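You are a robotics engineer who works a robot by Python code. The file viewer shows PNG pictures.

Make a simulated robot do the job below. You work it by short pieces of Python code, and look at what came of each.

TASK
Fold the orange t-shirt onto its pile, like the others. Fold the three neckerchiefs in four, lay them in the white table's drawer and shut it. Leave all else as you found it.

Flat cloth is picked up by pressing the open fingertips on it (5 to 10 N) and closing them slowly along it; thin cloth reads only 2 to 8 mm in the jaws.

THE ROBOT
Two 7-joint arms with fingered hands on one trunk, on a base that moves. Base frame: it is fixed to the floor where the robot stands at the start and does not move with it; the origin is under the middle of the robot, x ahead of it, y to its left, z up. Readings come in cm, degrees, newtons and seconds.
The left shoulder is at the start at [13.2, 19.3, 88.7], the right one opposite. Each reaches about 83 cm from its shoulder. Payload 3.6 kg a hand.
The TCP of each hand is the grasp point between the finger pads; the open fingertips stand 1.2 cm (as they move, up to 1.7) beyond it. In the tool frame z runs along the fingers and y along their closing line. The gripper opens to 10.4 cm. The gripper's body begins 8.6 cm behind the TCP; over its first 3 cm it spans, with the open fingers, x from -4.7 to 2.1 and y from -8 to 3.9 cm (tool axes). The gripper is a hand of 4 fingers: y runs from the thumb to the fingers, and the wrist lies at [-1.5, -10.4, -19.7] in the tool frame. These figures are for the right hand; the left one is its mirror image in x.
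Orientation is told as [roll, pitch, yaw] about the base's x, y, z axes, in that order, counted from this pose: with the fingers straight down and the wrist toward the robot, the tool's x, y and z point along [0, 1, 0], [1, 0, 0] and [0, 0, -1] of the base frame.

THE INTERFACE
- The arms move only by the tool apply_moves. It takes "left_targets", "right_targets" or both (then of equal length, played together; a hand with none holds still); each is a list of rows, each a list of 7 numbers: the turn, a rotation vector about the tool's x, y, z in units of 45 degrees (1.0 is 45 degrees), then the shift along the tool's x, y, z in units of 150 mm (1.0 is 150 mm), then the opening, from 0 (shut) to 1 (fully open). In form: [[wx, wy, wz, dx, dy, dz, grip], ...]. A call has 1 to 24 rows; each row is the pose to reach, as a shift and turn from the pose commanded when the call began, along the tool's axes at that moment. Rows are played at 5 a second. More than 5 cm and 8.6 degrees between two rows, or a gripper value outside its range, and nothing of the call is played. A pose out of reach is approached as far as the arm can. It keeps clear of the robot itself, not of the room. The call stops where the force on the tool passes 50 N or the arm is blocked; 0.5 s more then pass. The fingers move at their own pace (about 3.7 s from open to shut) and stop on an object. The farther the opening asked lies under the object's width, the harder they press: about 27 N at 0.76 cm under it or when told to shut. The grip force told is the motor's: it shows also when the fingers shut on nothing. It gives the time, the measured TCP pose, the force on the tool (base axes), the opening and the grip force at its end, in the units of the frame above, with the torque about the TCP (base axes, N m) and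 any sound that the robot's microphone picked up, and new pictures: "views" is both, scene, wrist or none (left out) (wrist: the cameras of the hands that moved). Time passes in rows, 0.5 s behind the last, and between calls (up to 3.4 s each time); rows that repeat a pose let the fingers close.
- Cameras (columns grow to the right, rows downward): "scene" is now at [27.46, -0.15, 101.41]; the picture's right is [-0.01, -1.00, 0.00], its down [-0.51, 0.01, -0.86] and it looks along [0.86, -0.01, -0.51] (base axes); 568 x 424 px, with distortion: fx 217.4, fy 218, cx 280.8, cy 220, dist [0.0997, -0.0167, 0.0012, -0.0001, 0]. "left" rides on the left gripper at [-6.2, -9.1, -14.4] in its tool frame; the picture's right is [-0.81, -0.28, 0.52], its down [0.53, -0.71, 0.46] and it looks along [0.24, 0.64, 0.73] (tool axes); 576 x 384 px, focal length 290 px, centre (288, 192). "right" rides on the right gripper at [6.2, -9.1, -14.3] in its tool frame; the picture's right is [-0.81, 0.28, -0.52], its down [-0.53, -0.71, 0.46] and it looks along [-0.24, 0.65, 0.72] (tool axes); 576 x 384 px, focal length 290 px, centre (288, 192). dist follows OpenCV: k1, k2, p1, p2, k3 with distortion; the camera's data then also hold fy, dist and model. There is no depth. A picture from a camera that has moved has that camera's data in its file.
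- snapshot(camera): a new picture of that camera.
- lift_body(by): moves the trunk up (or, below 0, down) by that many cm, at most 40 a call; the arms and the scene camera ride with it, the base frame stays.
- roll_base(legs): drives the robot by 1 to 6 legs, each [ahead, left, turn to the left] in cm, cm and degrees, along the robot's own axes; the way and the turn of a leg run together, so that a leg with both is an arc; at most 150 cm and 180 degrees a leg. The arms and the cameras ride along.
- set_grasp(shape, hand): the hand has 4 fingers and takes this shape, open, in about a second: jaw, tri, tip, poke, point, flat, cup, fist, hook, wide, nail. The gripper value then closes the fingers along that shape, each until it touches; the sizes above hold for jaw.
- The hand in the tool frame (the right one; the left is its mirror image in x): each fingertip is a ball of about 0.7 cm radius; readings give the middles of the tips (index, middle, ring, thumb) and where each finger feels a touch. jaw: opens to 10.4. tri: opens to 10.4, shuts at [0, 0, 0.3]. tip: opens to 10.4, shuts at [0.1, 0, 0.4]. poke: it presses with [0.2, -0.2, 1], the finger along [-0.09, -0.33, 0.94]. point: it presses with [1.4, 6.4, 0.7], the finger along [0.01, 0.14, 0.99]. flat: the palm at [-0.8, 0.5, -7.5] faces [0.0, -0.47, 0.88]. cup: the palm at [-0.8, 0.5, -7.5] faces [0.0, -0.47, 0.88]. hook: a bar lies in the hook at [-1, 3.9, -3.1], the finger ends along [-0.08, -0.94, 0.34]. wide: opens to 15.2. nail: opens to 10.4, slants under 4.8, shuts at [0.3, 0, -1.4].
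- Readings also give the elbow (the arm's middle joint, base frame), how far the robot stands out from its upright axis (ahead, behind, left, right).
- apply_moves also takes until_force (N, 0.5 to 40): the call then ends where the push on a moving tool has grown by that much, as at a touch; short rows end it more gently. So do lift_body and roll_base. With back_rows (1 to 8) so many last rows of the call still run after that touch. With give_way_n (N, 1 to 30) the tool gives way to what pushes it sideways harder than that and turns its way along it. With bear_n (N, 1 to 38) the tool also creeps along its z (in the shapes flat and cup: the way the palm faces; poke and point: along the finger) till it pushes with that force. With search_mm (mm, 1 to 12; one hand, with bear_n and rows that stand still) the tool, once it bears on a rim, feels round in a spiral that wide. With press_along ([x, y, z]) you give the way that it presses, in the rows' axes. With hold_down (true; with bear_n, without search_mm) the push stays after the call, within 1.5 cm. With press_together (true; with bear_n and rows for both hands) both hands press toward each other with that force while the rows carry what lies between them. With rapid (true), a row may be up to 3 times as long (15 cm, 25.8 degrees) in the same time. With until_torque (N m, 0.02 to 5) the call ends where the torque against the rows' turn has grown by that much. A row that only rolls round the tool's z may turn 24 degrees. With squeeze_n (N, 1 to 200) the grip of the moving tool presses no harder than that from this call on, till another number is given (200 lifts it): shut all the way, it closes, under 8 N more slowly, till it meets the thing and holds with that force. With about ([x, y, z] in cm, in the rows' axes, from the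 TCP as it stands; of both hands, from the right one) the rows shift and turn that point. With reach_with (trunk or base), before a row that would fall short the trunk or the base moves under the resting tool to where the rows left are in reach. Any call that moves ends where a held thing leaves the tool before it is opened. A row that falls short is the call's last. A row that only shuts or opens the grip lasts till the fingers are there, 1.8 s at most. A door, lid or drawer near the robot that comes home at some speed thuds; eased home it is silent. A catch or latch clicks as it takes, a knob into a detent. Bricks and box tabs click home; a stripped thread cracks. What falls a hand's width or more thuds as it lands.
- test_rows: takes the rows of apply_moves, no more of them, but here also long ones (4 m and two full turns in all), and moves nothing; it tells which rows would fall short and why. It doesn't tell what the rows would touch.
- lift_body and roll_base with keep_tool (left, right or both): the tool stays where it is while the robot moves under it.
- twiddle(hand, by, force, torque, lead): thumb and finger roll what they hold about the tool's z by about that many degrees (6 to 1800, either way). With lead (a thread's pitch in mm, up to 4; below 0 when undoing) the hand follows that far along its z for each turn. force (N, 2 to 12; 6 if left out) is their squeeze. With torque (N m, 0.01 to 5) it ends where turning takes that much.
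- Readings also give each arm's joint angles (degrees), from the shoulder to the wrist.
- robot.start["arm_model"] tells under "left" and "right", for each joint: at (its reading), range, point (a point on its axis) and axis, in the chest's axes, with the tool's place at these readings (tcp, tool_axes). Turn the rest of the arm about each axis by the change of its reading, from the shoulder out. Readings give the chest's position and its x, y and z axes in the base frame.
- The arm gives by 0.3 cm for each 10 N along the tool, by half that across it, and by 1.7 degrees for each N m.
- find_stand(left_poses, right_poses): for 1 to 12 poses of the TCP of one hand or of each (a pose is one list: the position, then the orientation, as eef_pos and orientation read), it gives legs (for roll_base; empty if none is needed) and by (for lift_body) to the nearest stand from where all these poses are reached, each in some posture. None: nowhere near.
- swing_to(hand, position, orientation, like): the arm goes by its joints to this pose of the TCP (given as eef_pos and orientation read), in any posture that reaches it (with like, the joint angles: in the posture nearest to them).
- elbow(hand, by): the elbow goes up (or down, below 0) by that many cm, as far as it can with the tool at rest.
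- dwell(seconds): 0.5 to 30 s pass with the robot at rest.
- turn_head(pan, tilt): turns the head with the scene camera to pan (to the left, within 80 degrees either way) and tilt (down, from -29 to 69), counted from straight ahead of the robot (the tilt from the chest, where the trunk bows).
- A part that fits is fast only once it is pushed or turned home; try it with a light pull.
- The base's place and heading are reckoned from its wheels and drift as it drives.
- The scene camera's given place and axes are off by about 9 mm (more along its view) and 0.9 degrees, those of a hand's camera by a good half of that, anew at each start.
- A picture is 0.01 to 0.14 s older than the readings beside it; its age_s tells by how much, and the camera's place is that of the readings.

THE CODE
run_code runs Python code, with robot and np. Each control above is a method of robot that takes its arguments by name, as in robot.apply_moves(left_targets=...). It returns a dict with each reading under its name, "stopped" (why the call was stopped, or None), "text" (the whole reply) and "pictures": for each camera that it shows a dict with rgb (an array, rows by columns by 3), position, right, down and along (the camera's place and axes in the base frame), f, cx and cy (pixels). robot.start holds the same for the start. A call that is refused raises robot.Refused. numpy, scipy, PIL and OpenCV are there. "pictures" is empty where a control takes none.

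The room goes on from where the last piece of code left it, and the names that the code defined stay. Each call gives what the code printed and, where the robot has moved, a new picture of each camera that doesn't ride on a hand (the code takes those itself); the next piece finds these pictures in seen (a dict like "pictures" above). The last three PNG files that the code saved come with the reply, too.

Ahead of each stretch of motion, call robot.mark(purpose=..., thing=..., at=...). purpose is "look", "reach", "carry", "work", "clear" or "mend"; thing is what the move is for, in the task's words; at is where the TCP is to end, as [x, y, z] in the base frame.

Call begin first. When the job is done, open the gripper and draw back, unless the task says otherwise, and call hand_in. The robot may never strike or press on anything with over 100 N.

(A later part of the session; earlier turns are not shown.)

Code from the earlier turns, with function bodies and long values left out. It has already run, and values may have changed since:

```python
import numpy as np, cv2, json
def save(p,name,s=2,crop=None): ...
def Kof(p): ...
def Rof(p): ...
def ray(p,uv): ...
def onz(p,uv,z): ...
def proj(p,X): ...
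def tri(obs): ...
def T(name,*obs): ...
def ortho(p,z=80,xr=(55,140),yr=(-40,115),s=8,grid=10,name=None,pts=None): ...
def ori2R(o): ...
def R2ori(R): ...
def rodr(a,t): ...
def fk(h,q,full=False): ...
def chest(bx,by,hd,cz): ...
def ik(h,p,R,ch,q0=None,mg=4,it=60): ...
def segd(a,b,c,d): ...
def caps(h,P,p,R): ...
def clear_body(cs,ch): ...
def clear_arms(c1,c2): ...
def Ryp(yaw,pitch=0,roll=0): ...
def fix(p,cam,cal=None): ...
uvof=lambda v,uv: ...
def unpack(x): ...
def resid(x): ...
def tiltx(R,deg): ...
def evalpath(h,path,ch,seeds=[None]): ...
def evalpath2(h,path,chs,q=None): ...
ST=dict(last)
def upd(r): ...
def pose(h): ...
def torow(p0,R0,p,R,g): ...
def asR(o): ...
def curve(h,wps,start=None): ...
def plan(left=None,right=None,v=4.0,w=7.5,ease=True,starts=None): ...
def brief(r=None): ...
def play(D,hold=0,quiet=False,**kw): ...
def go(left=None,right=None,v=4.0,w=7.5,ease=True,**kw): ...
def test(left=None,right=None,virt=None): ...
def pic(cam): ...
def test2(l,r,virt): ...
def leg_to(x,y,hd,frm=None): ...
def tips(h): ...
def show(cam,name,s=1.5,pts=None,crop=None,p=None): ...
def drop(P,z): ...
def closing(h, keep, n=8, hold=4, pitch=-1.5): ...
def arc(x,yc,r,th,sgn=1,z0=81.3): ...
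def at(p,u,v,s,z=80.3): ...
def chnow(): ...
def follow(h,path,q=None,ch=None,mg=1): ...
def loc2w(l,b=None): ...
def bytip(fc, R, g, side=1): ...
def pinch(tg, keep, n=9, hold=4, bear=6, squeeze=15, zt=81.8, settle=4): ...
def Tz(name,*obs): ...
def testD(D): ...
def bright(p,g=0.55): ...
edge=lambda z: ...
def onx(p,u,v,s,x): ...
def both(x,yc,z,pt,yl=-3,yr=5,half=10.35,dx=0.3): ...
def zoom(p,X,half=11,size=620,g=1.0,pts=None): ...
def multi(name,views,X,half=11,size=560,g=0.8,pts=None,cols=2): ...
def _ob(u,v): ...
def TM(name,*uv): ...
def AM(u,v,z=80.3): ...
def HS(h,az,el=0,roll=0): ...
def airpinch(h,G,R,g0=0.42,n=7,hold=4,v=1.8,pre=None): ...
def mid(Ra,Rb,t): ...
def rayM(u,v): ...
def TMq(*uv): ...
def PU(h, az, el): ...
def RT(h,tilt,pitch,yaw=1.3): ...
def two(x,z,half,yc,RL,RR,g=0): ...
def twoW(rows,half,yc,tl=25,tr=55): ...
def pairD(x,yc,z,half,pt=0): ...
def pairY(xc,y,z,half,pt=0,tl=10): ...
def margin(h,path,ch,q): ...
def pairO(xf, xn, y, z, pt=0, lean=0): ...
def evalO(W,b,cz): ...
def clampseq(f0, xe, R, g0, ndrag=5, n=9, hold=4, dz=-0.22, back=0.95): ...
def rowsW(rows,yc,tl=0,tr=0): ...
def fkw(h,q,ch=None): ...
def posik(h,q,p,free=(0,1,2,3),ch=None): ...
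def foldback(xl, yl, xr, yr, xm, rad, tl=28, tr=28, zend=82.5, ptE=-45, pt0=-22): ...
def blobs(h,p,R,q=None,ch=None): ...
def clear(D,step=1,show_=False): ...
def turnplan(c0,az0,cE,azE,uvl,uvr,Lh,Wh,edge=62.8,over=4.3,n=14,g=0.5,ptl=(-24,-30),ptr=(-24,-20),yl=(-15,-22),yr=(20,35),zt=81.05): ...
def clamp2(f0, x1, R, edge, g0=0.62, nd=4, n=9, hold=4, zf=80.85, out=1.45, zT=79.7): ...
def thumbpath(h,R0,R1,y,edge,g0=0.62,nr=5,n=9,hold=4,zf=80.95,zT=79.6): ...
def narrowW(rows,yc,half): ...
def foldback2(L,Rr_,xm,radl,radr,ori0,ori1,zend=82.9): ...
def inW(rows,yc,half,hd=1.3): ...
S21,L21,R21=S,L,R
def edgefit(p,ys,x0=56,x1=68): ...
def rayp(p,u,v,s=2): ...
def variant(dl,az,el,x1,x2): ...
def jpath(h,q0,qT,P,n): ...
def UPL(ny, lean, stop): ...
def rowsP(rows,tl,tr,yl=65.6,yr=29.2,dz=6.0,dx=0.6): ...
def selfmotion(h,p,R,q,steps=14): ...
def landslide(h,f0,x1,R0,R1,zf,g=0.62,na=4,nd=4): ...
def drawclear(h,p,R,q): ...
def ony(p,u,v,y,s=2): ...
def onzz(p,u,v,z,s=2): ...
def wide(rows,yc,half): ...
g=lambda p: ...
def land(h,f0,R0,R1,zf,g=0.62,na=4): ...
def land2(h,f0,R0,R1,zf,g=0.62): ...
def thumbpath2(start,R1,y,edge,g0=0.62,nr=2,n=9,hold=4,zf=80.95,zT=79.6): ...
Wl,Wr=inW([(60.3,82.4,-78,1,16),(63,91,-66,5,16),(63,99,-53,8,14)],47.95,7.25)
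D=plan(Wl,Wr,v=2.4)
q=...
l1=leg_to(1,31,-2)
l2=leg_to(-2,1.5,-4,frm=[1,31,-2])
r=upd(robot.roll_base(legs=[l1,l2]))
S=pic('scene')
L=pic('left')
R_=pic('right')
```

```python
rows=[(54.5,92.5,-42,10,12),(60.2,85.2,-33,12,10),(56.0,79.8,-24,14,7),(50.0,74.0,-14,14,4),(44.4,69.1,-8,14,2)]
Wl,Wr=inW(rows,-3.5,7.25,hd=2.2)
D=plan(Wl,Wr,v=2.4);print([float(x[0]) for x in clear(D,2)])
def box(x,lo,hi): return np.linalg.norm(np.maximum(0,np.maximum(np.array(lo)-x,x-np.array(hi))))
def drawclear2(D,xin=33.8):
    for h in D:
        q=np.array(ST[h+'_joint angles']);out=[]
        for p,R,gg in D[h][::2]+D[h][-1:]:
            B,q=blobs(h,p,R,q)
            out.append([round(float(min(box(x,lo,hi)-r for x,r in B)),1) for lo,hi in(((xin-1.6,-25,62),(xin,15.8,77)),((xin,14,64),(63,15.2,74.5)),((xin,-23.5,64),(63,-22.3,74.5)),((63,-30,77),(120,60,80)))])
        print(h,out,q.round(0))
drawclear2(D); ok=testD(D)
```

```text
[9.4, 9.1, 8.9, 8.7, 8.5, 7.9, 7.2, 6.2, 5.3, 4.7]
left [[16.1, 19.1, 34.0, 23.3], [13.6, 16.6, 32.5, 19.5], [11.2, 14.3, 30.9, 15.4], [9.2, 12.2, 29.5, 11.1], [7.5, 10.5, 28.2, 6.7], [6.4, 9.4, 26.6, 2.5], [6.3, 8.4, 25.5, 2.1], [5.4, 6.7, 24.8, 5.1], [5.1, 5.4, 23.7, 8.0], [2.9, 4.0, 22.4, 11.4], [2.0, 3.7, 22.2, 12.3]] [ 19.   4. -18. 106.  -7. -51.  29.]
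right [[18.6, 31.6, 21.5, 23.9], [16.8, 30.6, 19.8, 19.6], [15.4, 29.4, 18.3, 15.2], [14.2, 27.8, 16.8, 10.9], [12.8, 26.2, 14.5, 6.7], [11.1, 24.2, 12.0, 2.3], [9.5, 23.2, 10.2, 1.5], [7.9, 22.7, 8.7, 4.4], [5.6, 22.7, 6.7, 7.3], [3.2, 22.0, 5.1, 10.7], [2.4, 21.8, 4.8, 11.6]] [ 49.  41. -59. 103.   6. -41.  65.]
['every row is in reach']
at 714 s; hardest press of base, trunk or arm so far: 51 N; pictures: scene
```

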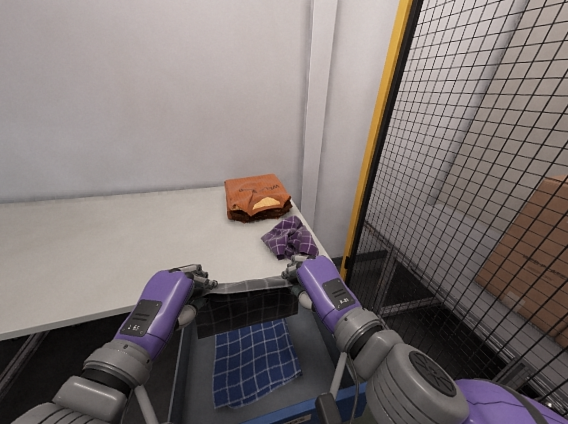

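```python
robot.mark(purpose='carry',thing='grey neckerchief',at=[44.4,-3.5,69.1])
r=play(D)
S=pic('scene'); L=pic('left'); R_=pic('right')
show('scene','a.png',4,p=g(S),crop=(150,270,400,424)); show('left','b.png',1.6,p=g(L)); show('right','c.png',1.6,p=g(R_))
```

```text
t 719.6 stop: None base [-1.92, 1.24, -4.1] chest [3.22, 0.9, 117.75]
  l [44.08, 3.73, 69.11] [-13.9, -8.0, -0.1] F [0.1, -0.8, 0.9] w 0.0 15.3 q [23.2, 12.7, -26.9, 106.6, -7.7, -52.2, 42.1]
  r [44.77, -10.62, 69.09] [13.9, -8.0, 4.6] F [0.6, -0.8, 0.9] w 0.0 15.2 q [48.9, 40.6, -59.6, 102.9, 6.5, -41.3, 64.8]
   > left joints allow a turn about the tool's z of: [60.0, -30.0]
   > right joints allow a turn about the tool's z of: [200.0, -320.0]
   > hardest press of base, trunk or arm so far: 51 N
   > stops so far: 1
at 720 s; hardest press of base, trunk or arm so far: 51 N; pictures: scene, a.png, b.png, c.png
```

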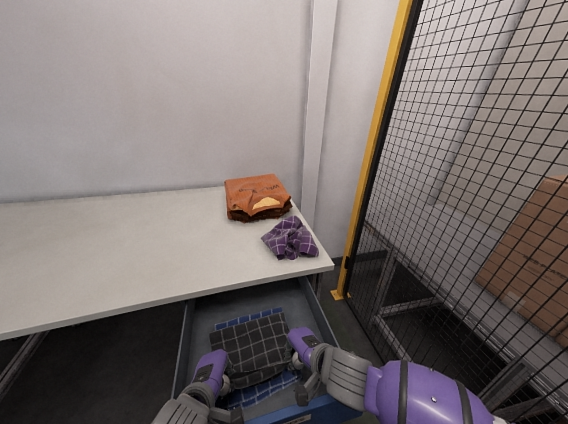

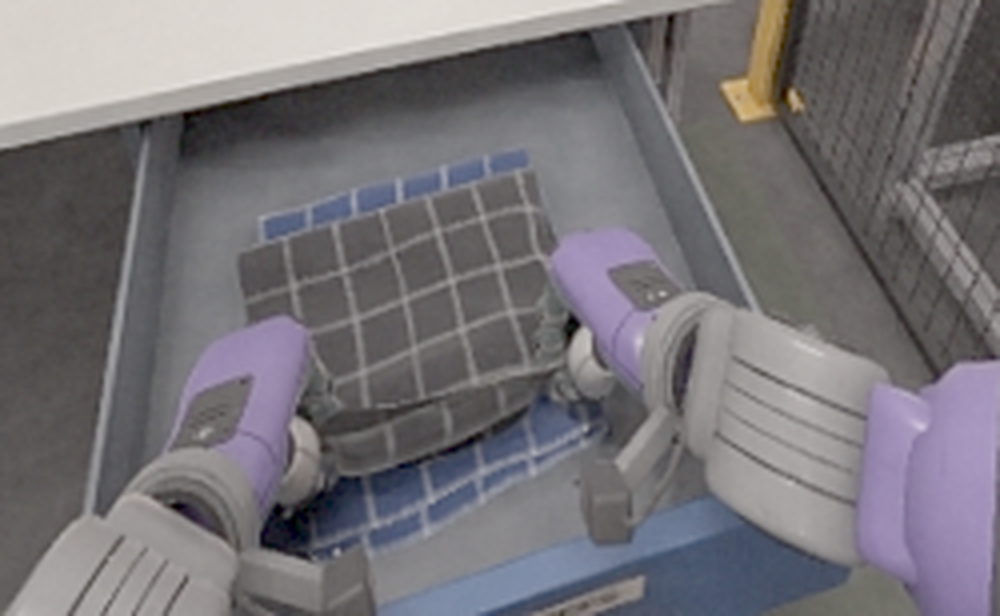

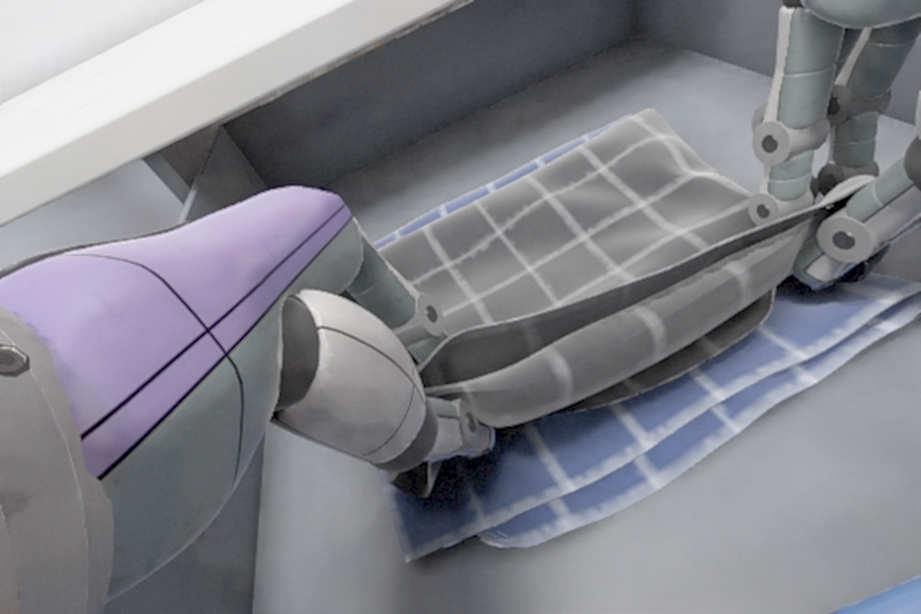

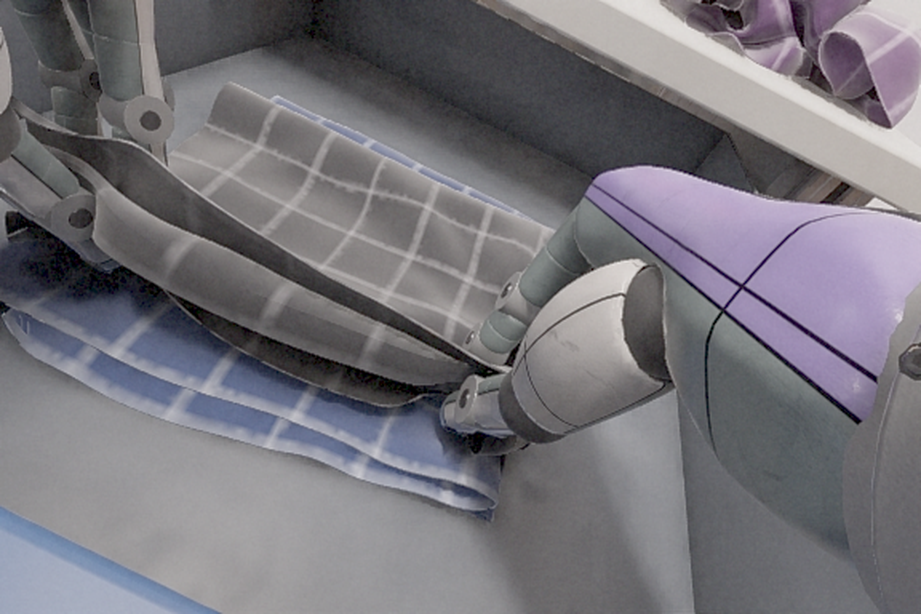

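```python
S31,L31,R31=S,L,R_
robot.mark(purpose='clear',thing='grey neckerchief',at=[43.3,-3.5,73.8])
D={}
for h,s in(('left',1),('right',-1)):
    p,R0=pose(h);seq=[]
    for i in range(9):
        t=min(1,(i+1)/8);seq.append((p+np.array([-1.6,0,0.3])*t,R0,0.45*t))
    for k in (1,2,3): seq.append((p+np.array([-1.6+0.1*k,0,0.3+1.5*k]),R0,0.45))
    D[h]=seq
r=play(D)
S=pic('scene'); L=pic('left'); R_=pic('right')
show('scene','a.png',4,p=g(S),crop=(150,270,400,424)); show('left','b.png',1.6,p=g(L)); show('right','c.png',1.6,p=g(R_))
```

```text
t 722.4 stop: None base [-1.92, 1.24, -4.1] chest [3.22, 0.89, 117.75]
  l [42.83, 3.73, 73.92] [-13.9, -8.0, -0.1] F [-0.2, -0.9, 0.6] w 4.56 0.0 q [22.1, 13.1, -26.4, 117.3, -6.7, -61.6, 40.4]
  r [43.38, -10.72, 73.84] [13.8, -7.9, 4.5] F [0.6, -0.4, -0.8] w 4.59 0.1 q [48.9, 44.8, -57.5, 114.0, 9.5, -49.1, 64.4]
   > left joints allow a turn about the tool's z of: [310.0, -30.0]
   > right joints allow a turn about the tool's z of: [110.0, -40.0]
   > hardest press of base, trunk or arm so far: 51 N
   > stops so far: 1
at 722 s; hardest press of base, trunk or arm so far: 51 N; pictures: scene, a.png, b.png, c.png
```

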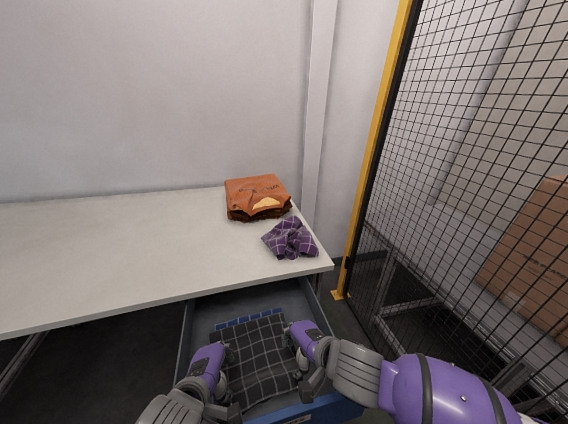

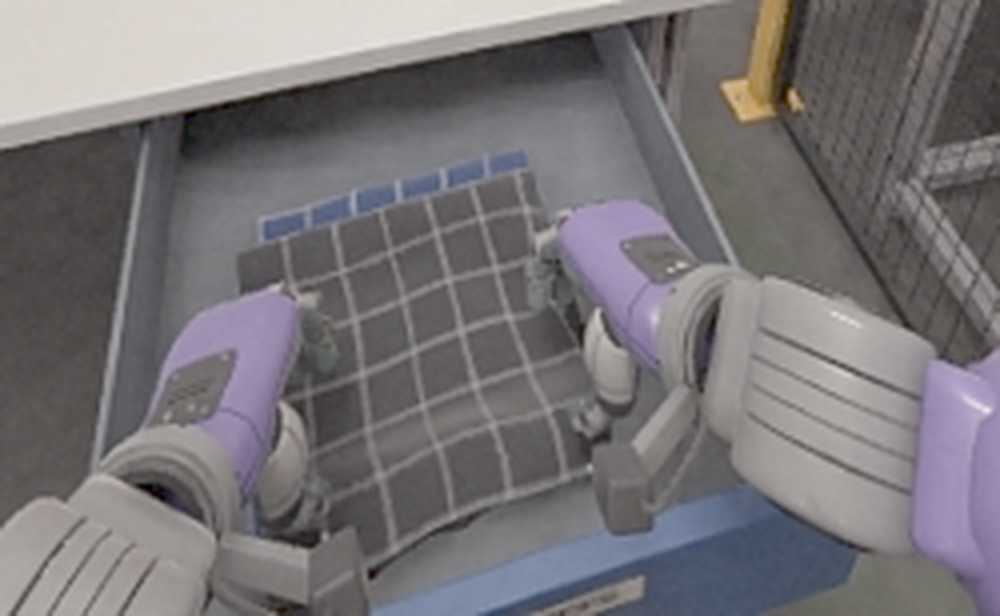

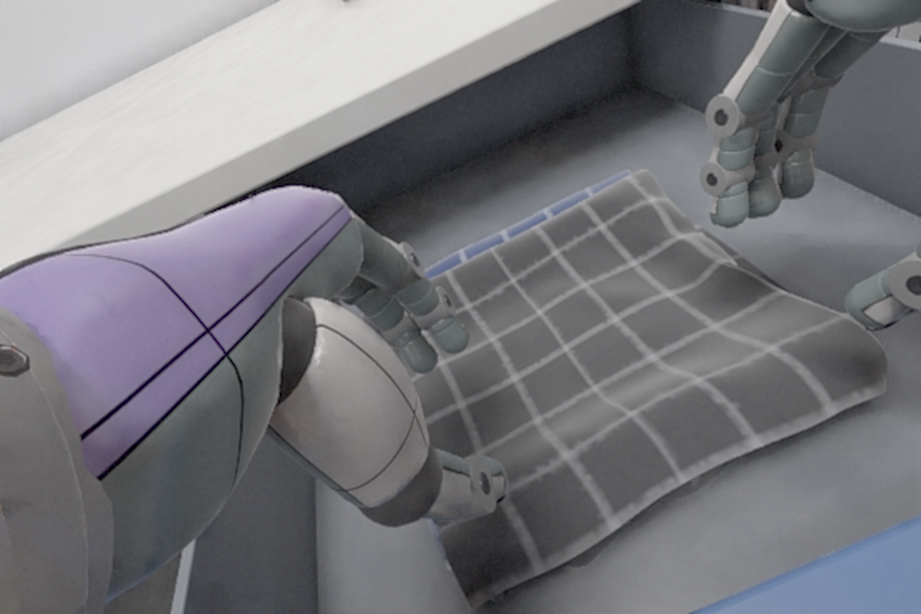

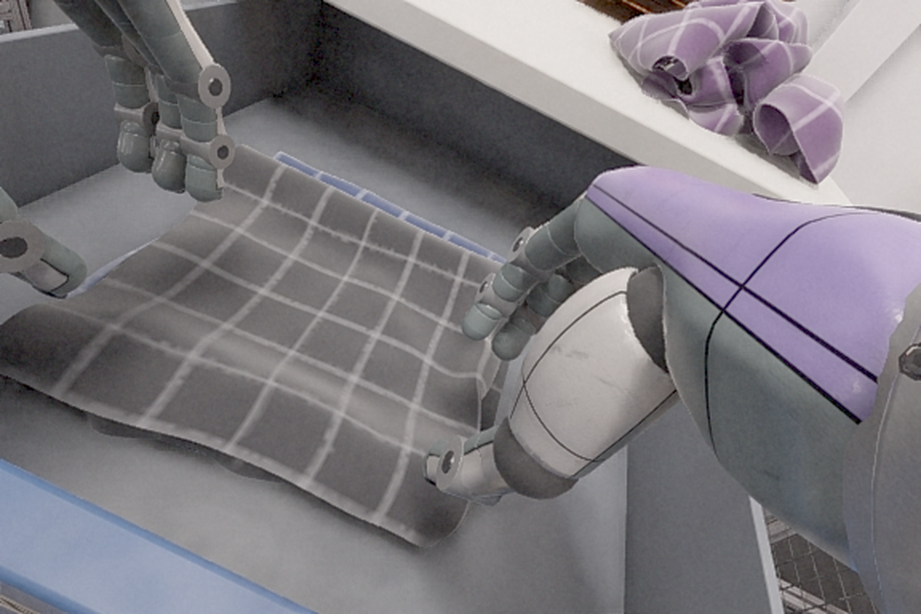

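```python
S32,L32,R32=S,L,R_
multi('a.png',[g(L),g(R_)],[42,-3,67.5],half=11,size=760,g=0.8)
multi('b.png',[S32,R32,R31,S21,L21,R21],[76,-18,82],half=12,size=520,g=0.7,cols=3)
print(T('x',(L,563,455,1.6),(R_,130,322,1.6)))
```

```text
x [39.73  0.92 72.79] [0.02 0.02]
[39.73  0.92 72.79]
at 722 s; hardest press of base, trunk or arm so far: 51 N; pictures: a.png, b.png
```

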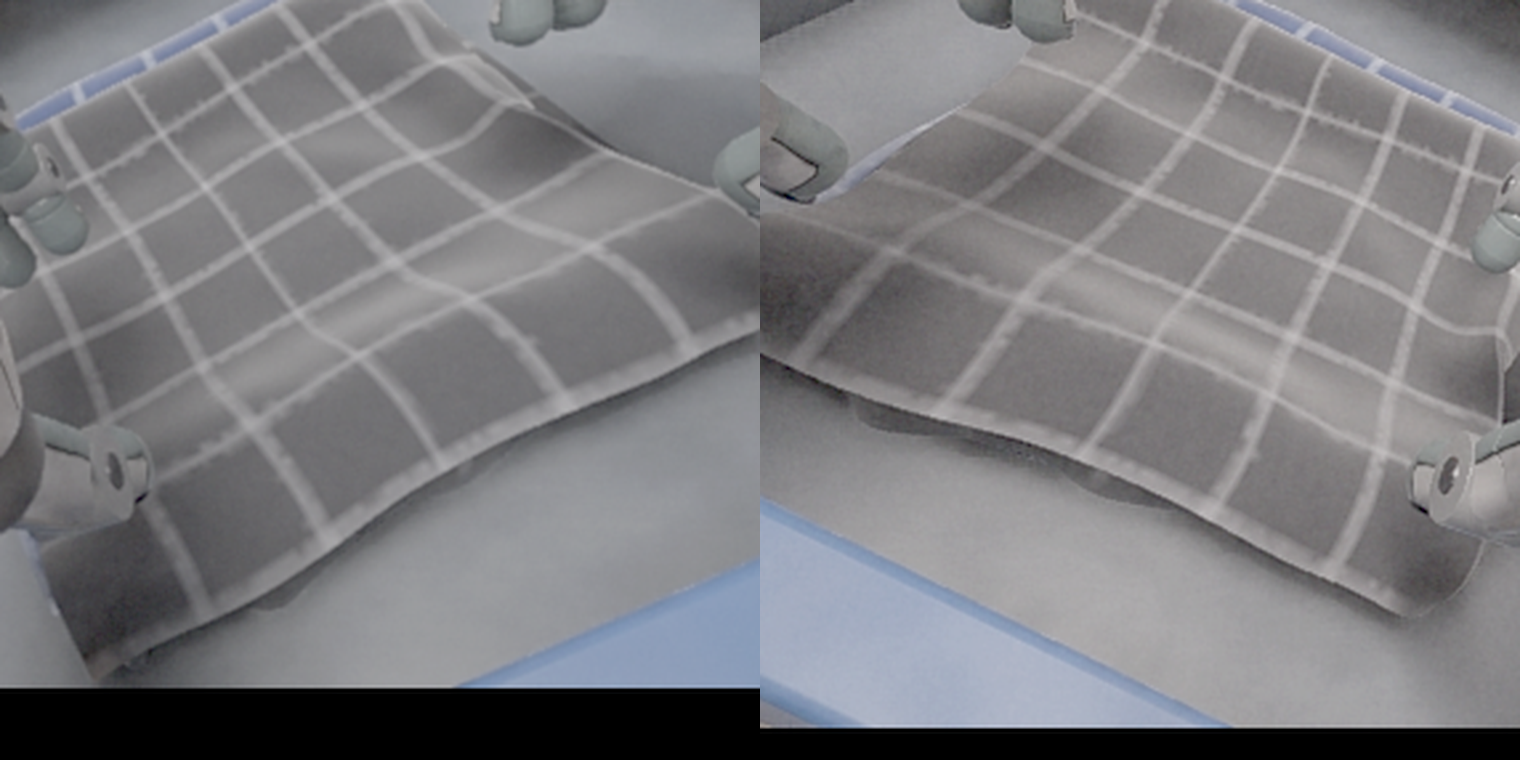

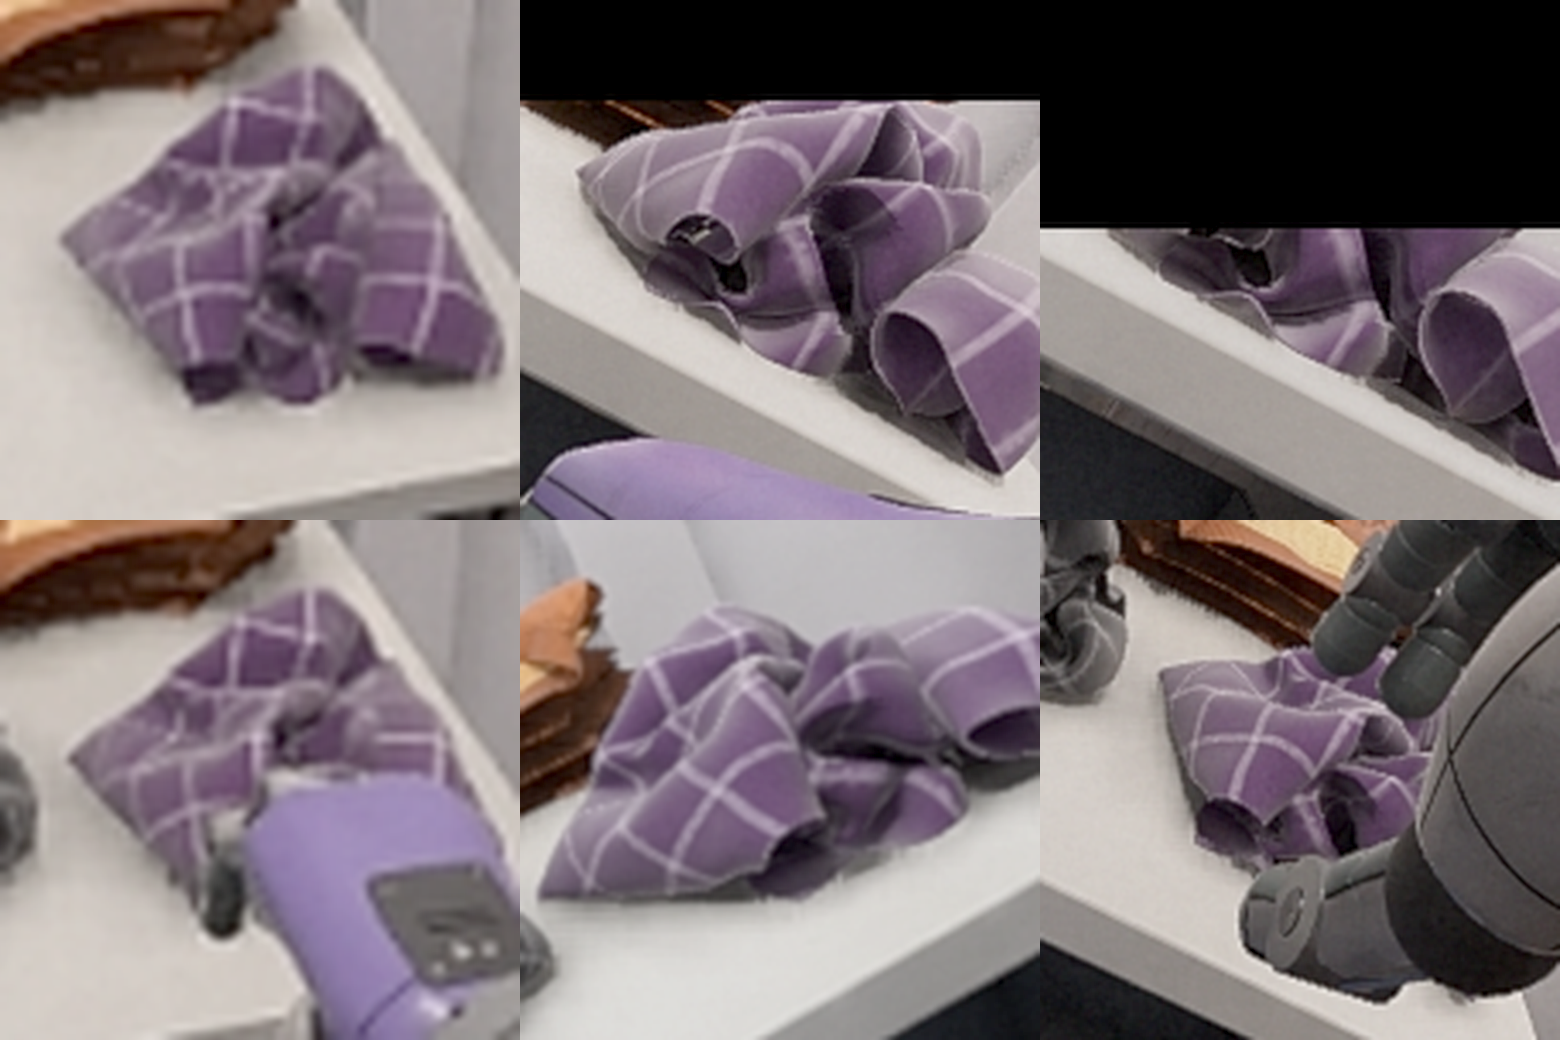

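```python
print('post foot',at(S32,339,296,1,0),'fence foot',at(S32,400,385,1,0), 'table corner',at(S32,334,264,1,80),at(S32,293,202,1,80))
print([l for l in ST['text'].split('\n') if 'elbow' in l or 'stands out' in l])
def campose(h,p,R):
    s=1 if h=='right' else -1
    o=np.array(p)+R@np.array([6.2*s,-9.1,-14.3]);r_=R@np.array([-0.81,0.28*s,-0.52*s]);d=R@np.array([-0.53*s,-0.71,0.46]);a=R@np.array([-0.24*s,0.65,0.72])
    return o,r_,d,a
def campx(h,p,R,X):
    o,r_,d,a=campose(h,p,R);v=np.atleast_2d(X)-o
    return np.c_[288+290*(v@r_)/(v@a),192+290*(v@d)/(v@a),v@a].round(0)
H=np.array([[77,-8,80],[68,-16,81],[68,-26,81],[88,-22,84],[77,-18,86]])
for p,R in(([58,-22,98],Ryp(-8,-25)),([60,-20,100],Ryp(-12,-15)),([62,-21,97],Ryp(-20,-20))):
    print(p,campx('right',p,R,H).tolist(),campose('right',p,R)[0].round(0));follow('right',[(p,R)])
for p,R in(([56,2,96],RT('left',6,-30,-10)),([58,0,97],RT('left',10,-25,-15))):
    print(p,campx('left',p,R,H).tolist(),campose('left',p,R)[0].round(0));follow('left',[(p,R)])
```

```text
post foot [109.77 -66.02   0.  ] fence foot [ 56.01 -71.87   0.  ] table corner [ 64.06 -30.62  80.  ] [108.98 -29.17  80.  ]
['left_elbow: [6.2, 25.8, 86.0]', 'right_elbow: [12.0, -39.4, 95.0]', 'stands out: [53.0, 26.0, 32.0, 47.0]']
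[58, -22, 98] [[98.0, 192.0, 36.0], [140.0, 265.0, 30.0], [225.0, 296.0, 34.0], [225.0, 179.0, 49.0], [196.0, 194.0, 37.0]] [ 45. -14. 107.]
r [ 58 -22  98] [ 76.  45. -47. 115.  16. -74.  56.] e0.0 elb [ 21. -40. 103.]
[60, -20, 100] [[113.0, 191.0, 36.0], [158.0, 268.0, 32.0], [239.0, 292.0, 36.0], [237.0, 166.0, 48.0], [208.0, 193.0, 37.0]] [ 49. -11. 111.]
r [ 60 -20 100] [ 87.  37. -49. 105.  25. -86.  53.] e0.0 elb [ 26. -37. 105.]
[62, -21, 97] [[62.0, 200.0, 30.0], [132.0, 286.0, 27.0], [229.0, 300.0, 32.0], [208.0, 160.0, 43.0], [183.0, 192.0, 32.0]] [ 51. -11. 107.]
r [ 62 -21  97] [ 82.  33. -49. 101.  11. -85.  59.] e0.0 elb [ 26. -35. 102.]
[56, 2, 96] [[375.0, 227.0, 43.0], [465.0, 214.0, 34.0], [537.0, 168.0, 34.0], [403.0, 145.0, 52.0], [417.0, 157.0, 41.0]] [ 40.   0. 104.]
l [56  2 96] [ 51.  12. -26. 121.  -1. -72.  28.] e0.0 elb [21. 24. 90.]
[58, 0, 97] [[343.0, 241.0, 43.0], [430.0, 231.0, 35.0], [491.0, 187.0, 37.0], [367.0, 156.0, 53.0], [384.0, 172.0, 42.0]] [ 43.   0. 107.]
l [58  0 97] [ 59.  11. -25. 113.  13. -73.  25.] e0.0 elb [25. 24. 92.]
at 722 s; hardest press of base, trunk or arm so far: 51 N; pictures: none, as the robot has not moved
```

```python
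Wl=[([43.5,4,82],RT('left',12,-12,0),0.45),([54,4,96],RT('left',6,-30,-10),0.45)]
Wr=[([44.5,-11.2,82],RT('right',12,-10,3),0.45),([60,-20,99],Ryp(-12,-17),0.5)]
D=plan(Wl,Wr,v=4);print([float(x[0]) for x in clear(D,2)]);drawclear2(D)
if testD(D):
    robot.mark(purpose='reach',thing='purple neckerchief',at=[60,-20,99])
    r=play(D)
    S=pic('scene'); L=pic('left'); R_=pic('right');S33,L33,R33=S,L,R_
    multi('a.png',[L,R_],[77,-18,82],half=13,size=780,g=0.7)
    ortho(g(S),67.5,(30,70),(-30,25),16,5,'b.png')
```

```text
[4.4, 4.0, 4.9, 7.6, 11.3]
left [[2.4, 6.6, 24.6, 13.4], [7.4, 10.5, 26.4, 13.9], [12.9, 15.6, 28.8, 14.8], [13.1, 16.1, 30.9, 15.8], [13.5, 16.3, 32.4, 16.6], [13.5, 16.4, 32.7, 16.8]] [ 48.  14. -24. 126.   1. -73.  27.]
right [[3.0, 23.0, 8.1, 12.6], [8.4, 25.4, 11.2, 12.7], [15.3, 29.7, 15.6, 13.4], [21.8, 34.4, 19.6, 15.0], [24.0, 38.9, 22.7, 17.5], [24.2, 40.0, 23.3, 18.2]] [ 84.  37. -48. 106.  22. -85.  54.]
['every row is in reach']
t 724.8 stop: None base [-1.92, 1.24, -4.1] chest [3.2, 0.9, 117.88]
  l [54.07, 4.14, 96.02] [-5.9, -30.0, -9.9] F [-0.8, -0.6, 1.0] w 4.56 0.1 q [47.5, 14.1, -23.8, 126.0, 0.5, -73.2, 27.1]
  r [59.99, -20.1, 99.06] [0.3, -17.1, -12.0] F [1.0, 0.2, -0.3] w 5.1 0.0 q [84.4, 37.2, -48.7, 106.2, 22.1, -83.9, 54.5]
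   > left joints allow a turn about the tool's z of: [250.0, -70.0]
   > right joints allow a turn about the tool's z of: [50.0, -160.0]
   > hardest press of base, trunk or arm so far: 51 N
   > stops so far: 1
at 725 s; hardest press of base, trunk or arm so far: 51 N; pictures: scene, a.png, b.png
```

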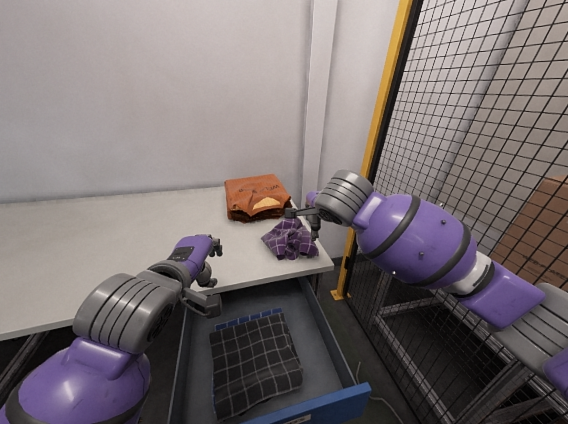

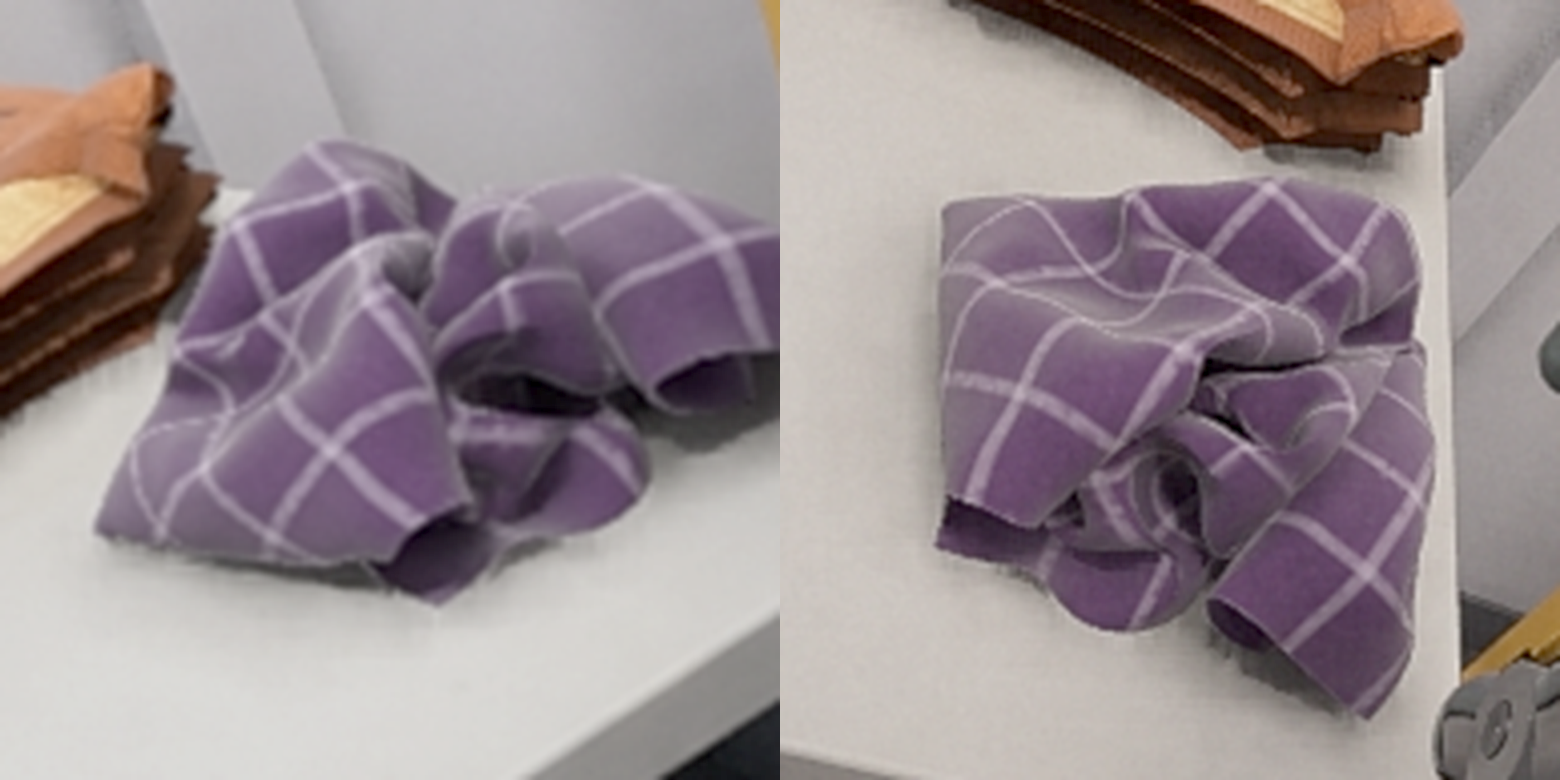

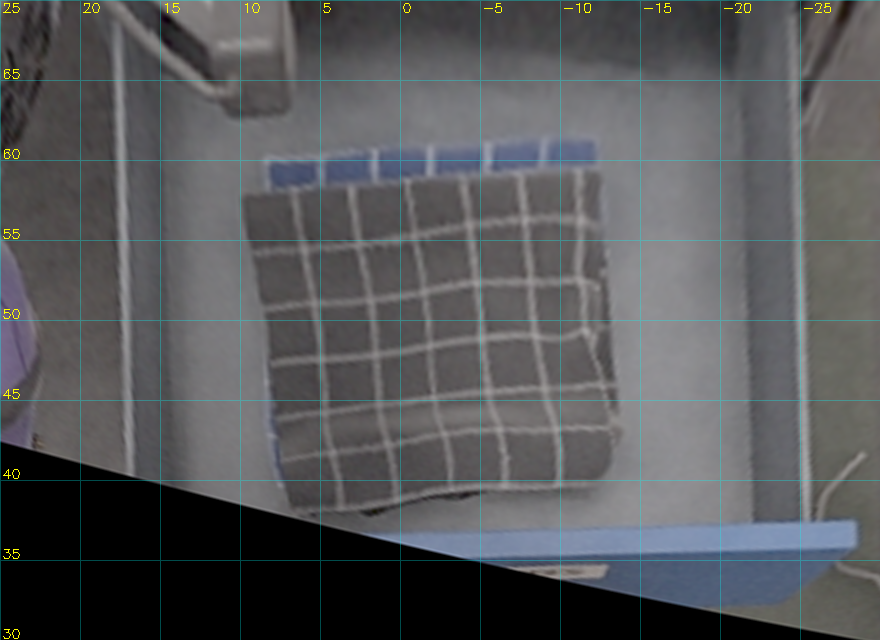

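```python
multi('a.png',[L33,R33],[77,-18,82],half=13,size=780,g=0.7)
C1=TM('C1',(440,605),(935,545)) if False else None
```

```text
at 725 s; hardest press of base, trunk or arm so far: 51 N; pictures: a.png
```

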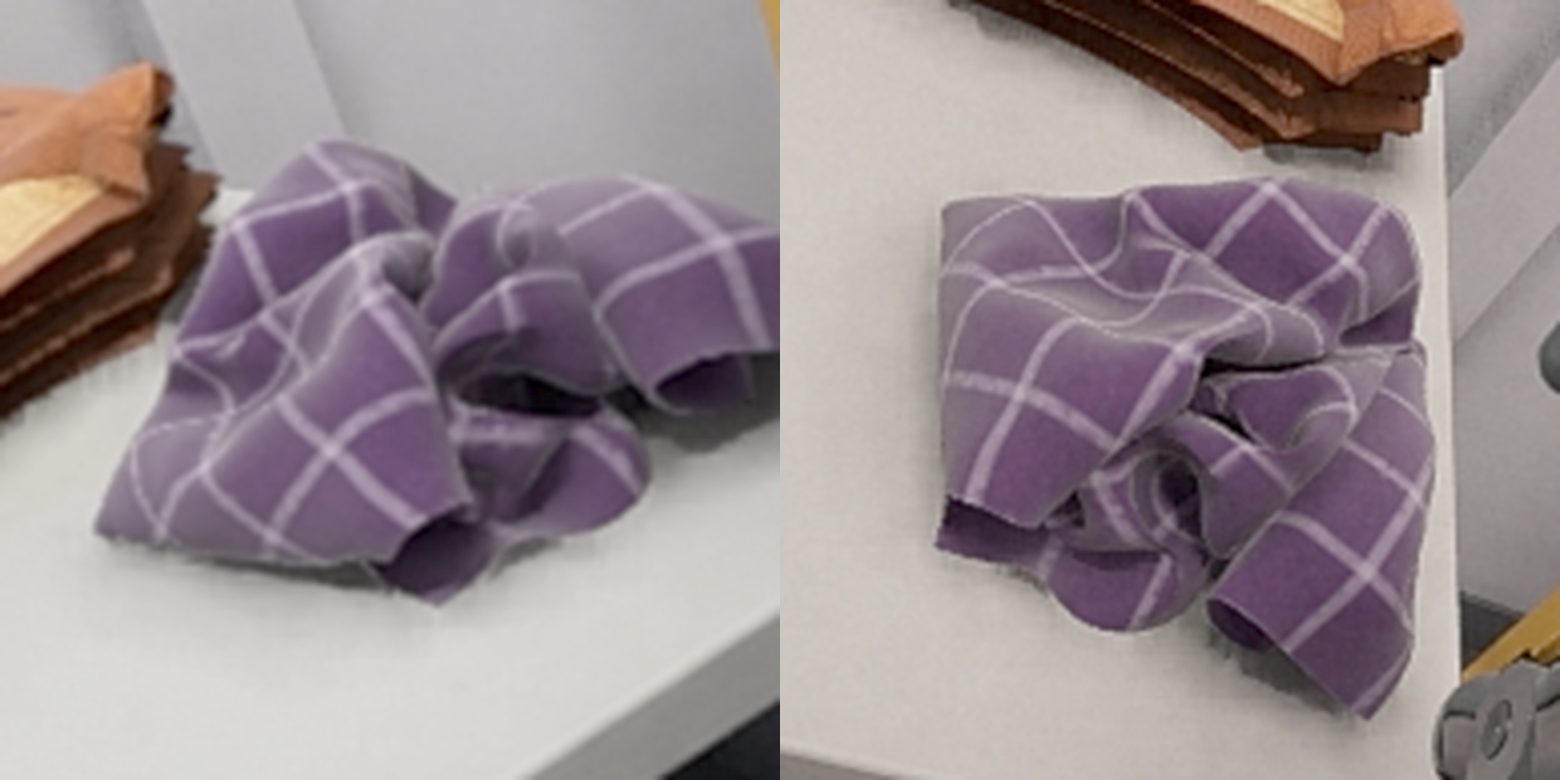

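```python
C1=TM('C1',(440,605),(935,545))
TM('left loop line end',(420,525),(975,500));TM('cross left',(332,455),(1022,390));TM('cross right',(718,245),(1365,572));TM('right loop',(655,395),(1208,603));TM('left pt',(95,528),(945,205));TM('top',(348,185),(1352,268))
TM('round',(640,485),(1140,625))
multi('a.png',[L33,R33,R32,L21,R21,R31],C1+[1,-1,1],half=5,size=520,g=0.6,cols=3)
multi('b.png',[L33,R33,R32,L21,S33,R31],[69,-25,82],half=6,size=520,g=0.6,cols=3)
```

```text
C1 [ 69.97 -13.24  80.02] [0.08 0.08]
left loop line end [ 69.85 -13.54  82.57] [0.07 0.07]
cross left [ 72.8  -13.47  83.99] [0.08 0.08]
cross right [ 70.77 -24.32  84.3 ] [0.04 0.04]
right loop [ 69.3  -20.34  82.43] [0.03 0.03]
left pt [82.75 -9.19 80.6 ] [0.07 0.07]
top [ 81.26 -21.58  86.96] [0.17 0.17]
round [ 69.42 -19.2   80.25] [0.02 0.02]
at 725 s; hardest press of base, trunk or arm so far: 51 N; pictures: a.png, b.png
```

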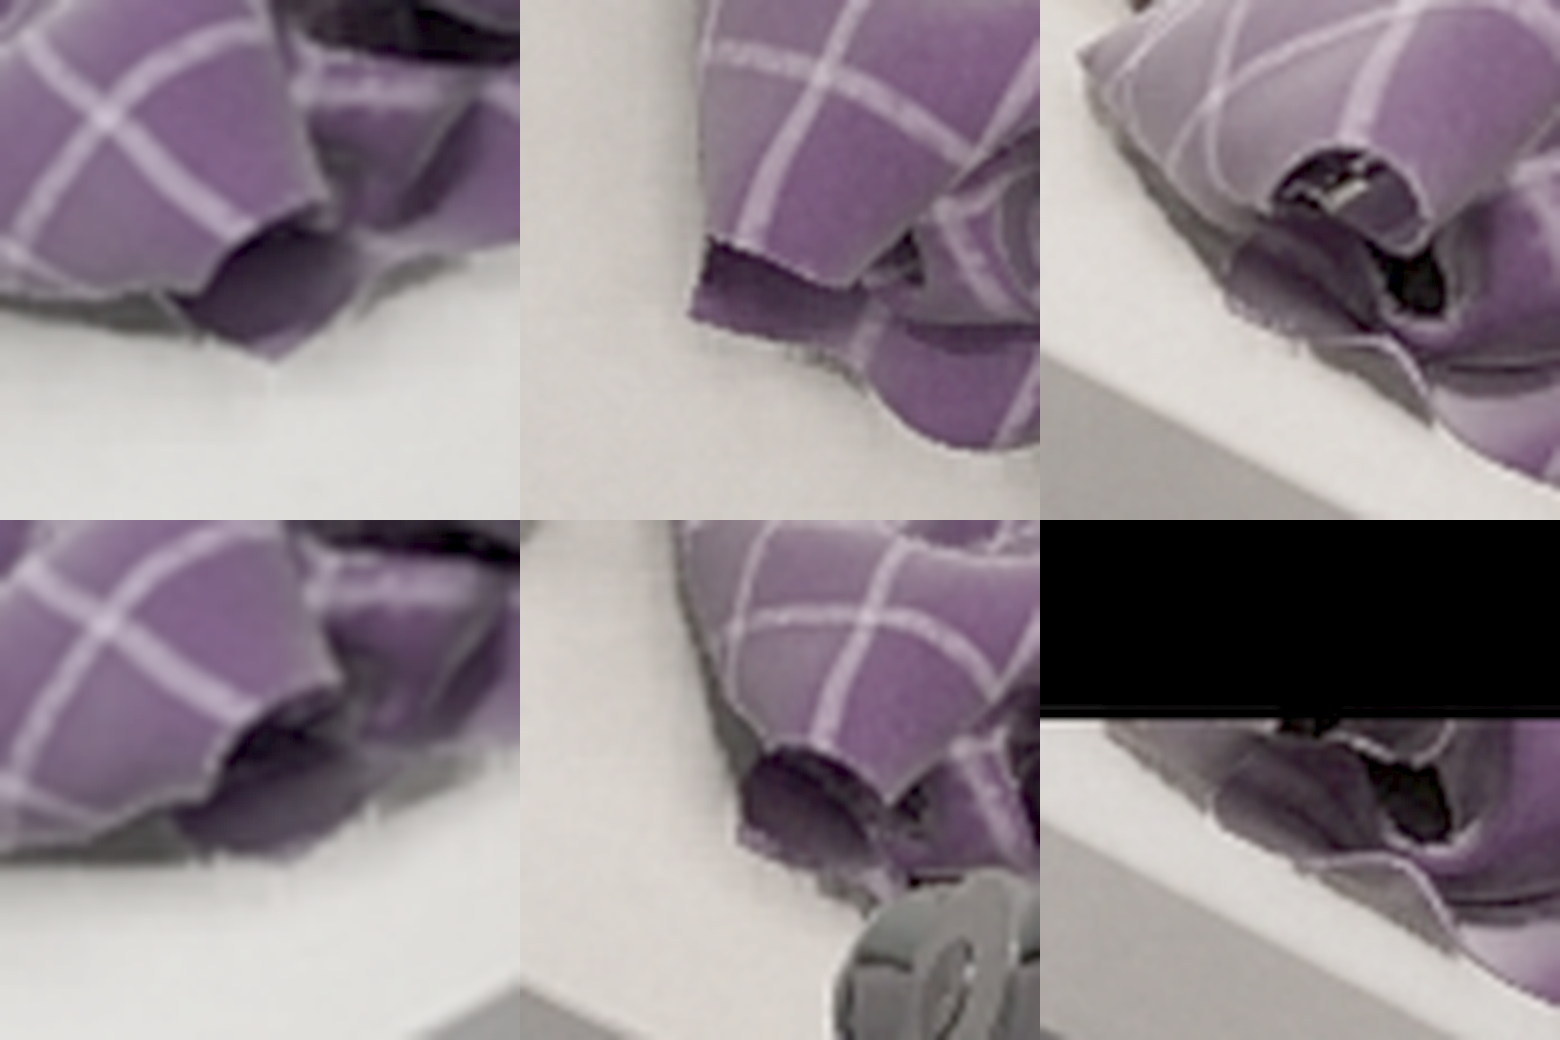

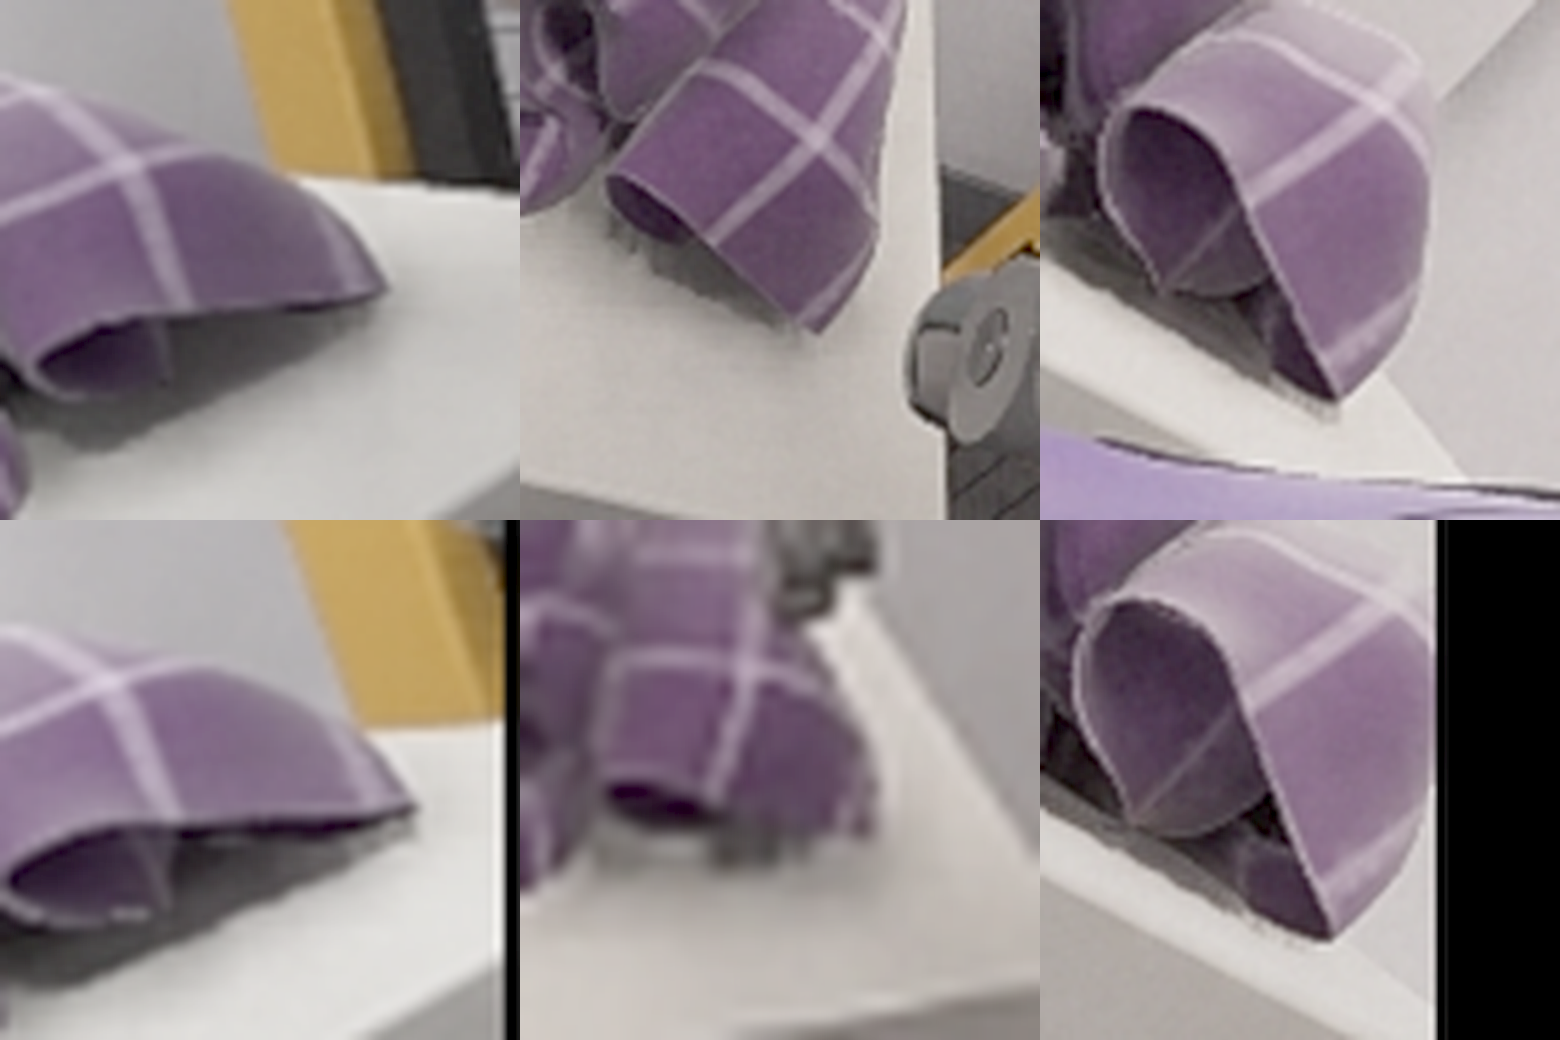

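```python
TM('hem crossing',(182,310),(715,243),(1243,205));TM('leftmost',(25,365),(608,185),(1100,160));TM('pointed',(386,290),(820,333),(1340,398));TM('C2',(165,398),(1165,290));TM('loop top',(100,325),(665,200),(1185,112));TM('cross',(130,165),(818,140),(1380,108))
TM('loop bottom',(85,402),(1135,240))
multi('a.png',[L33,R33,R32,L21,R21,R31],C1+[1,-1,1],half=5,size=520,g=0.6,cols=3)
TM('arch line',(245,232),(750,245),(1352,145));TM('arch right',(328,205),(848,287),(1415,250));TM('arch left',(203,288),(1270,215));TM('cross',(105,120),(822,75),(1392,8));TM('wave',(375,265),(865,375),(1385,338))
def thumbinfo(h,R,gg):
    return R@np.array([0,-(gg*5.2+.72),.3]),R@np.array([0,(gg*5.2+.72),.4])
```

```text
hem crossing [ 68.69 -23.05  82.38] [0.13 0.03 0.12]
leftmost [ 69.77 -20.72  81.99] [0.35 0.25 0.23]
pointed [ 68.66 -26.91  80.36] [0.11 0.06 0.16]
C2 [ 69.65 -23.18  80.3 ] [0.36 0.36]
loop top [ 68.62 -21.28  83.22] [0.12 0.13 0.09]
cross [ 70.67 -24.47  84.38] [0.09 0.08 0.17]
loop bottom [ 70.45 -22.31  80.64] [0.43 0.43]
arch line [ 69.58 -13.52  82.87] [0.11 0.08 0.14]
arch right [ 70.19 -15.34  81.96] [0.09 0.05 0.14]
arch left [ 70.97 -13.2   81.33] [0.12 0.12]
cross [ 72.31 -13.35  84.4 ] [0.07 0.03 0.05]
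wave [ 69.74 -15.84  80.67] [0.41 0.46 0.14]
at 725 s; hardest press of base, trunk or arm so far: 51 N; pictures: a.png
```

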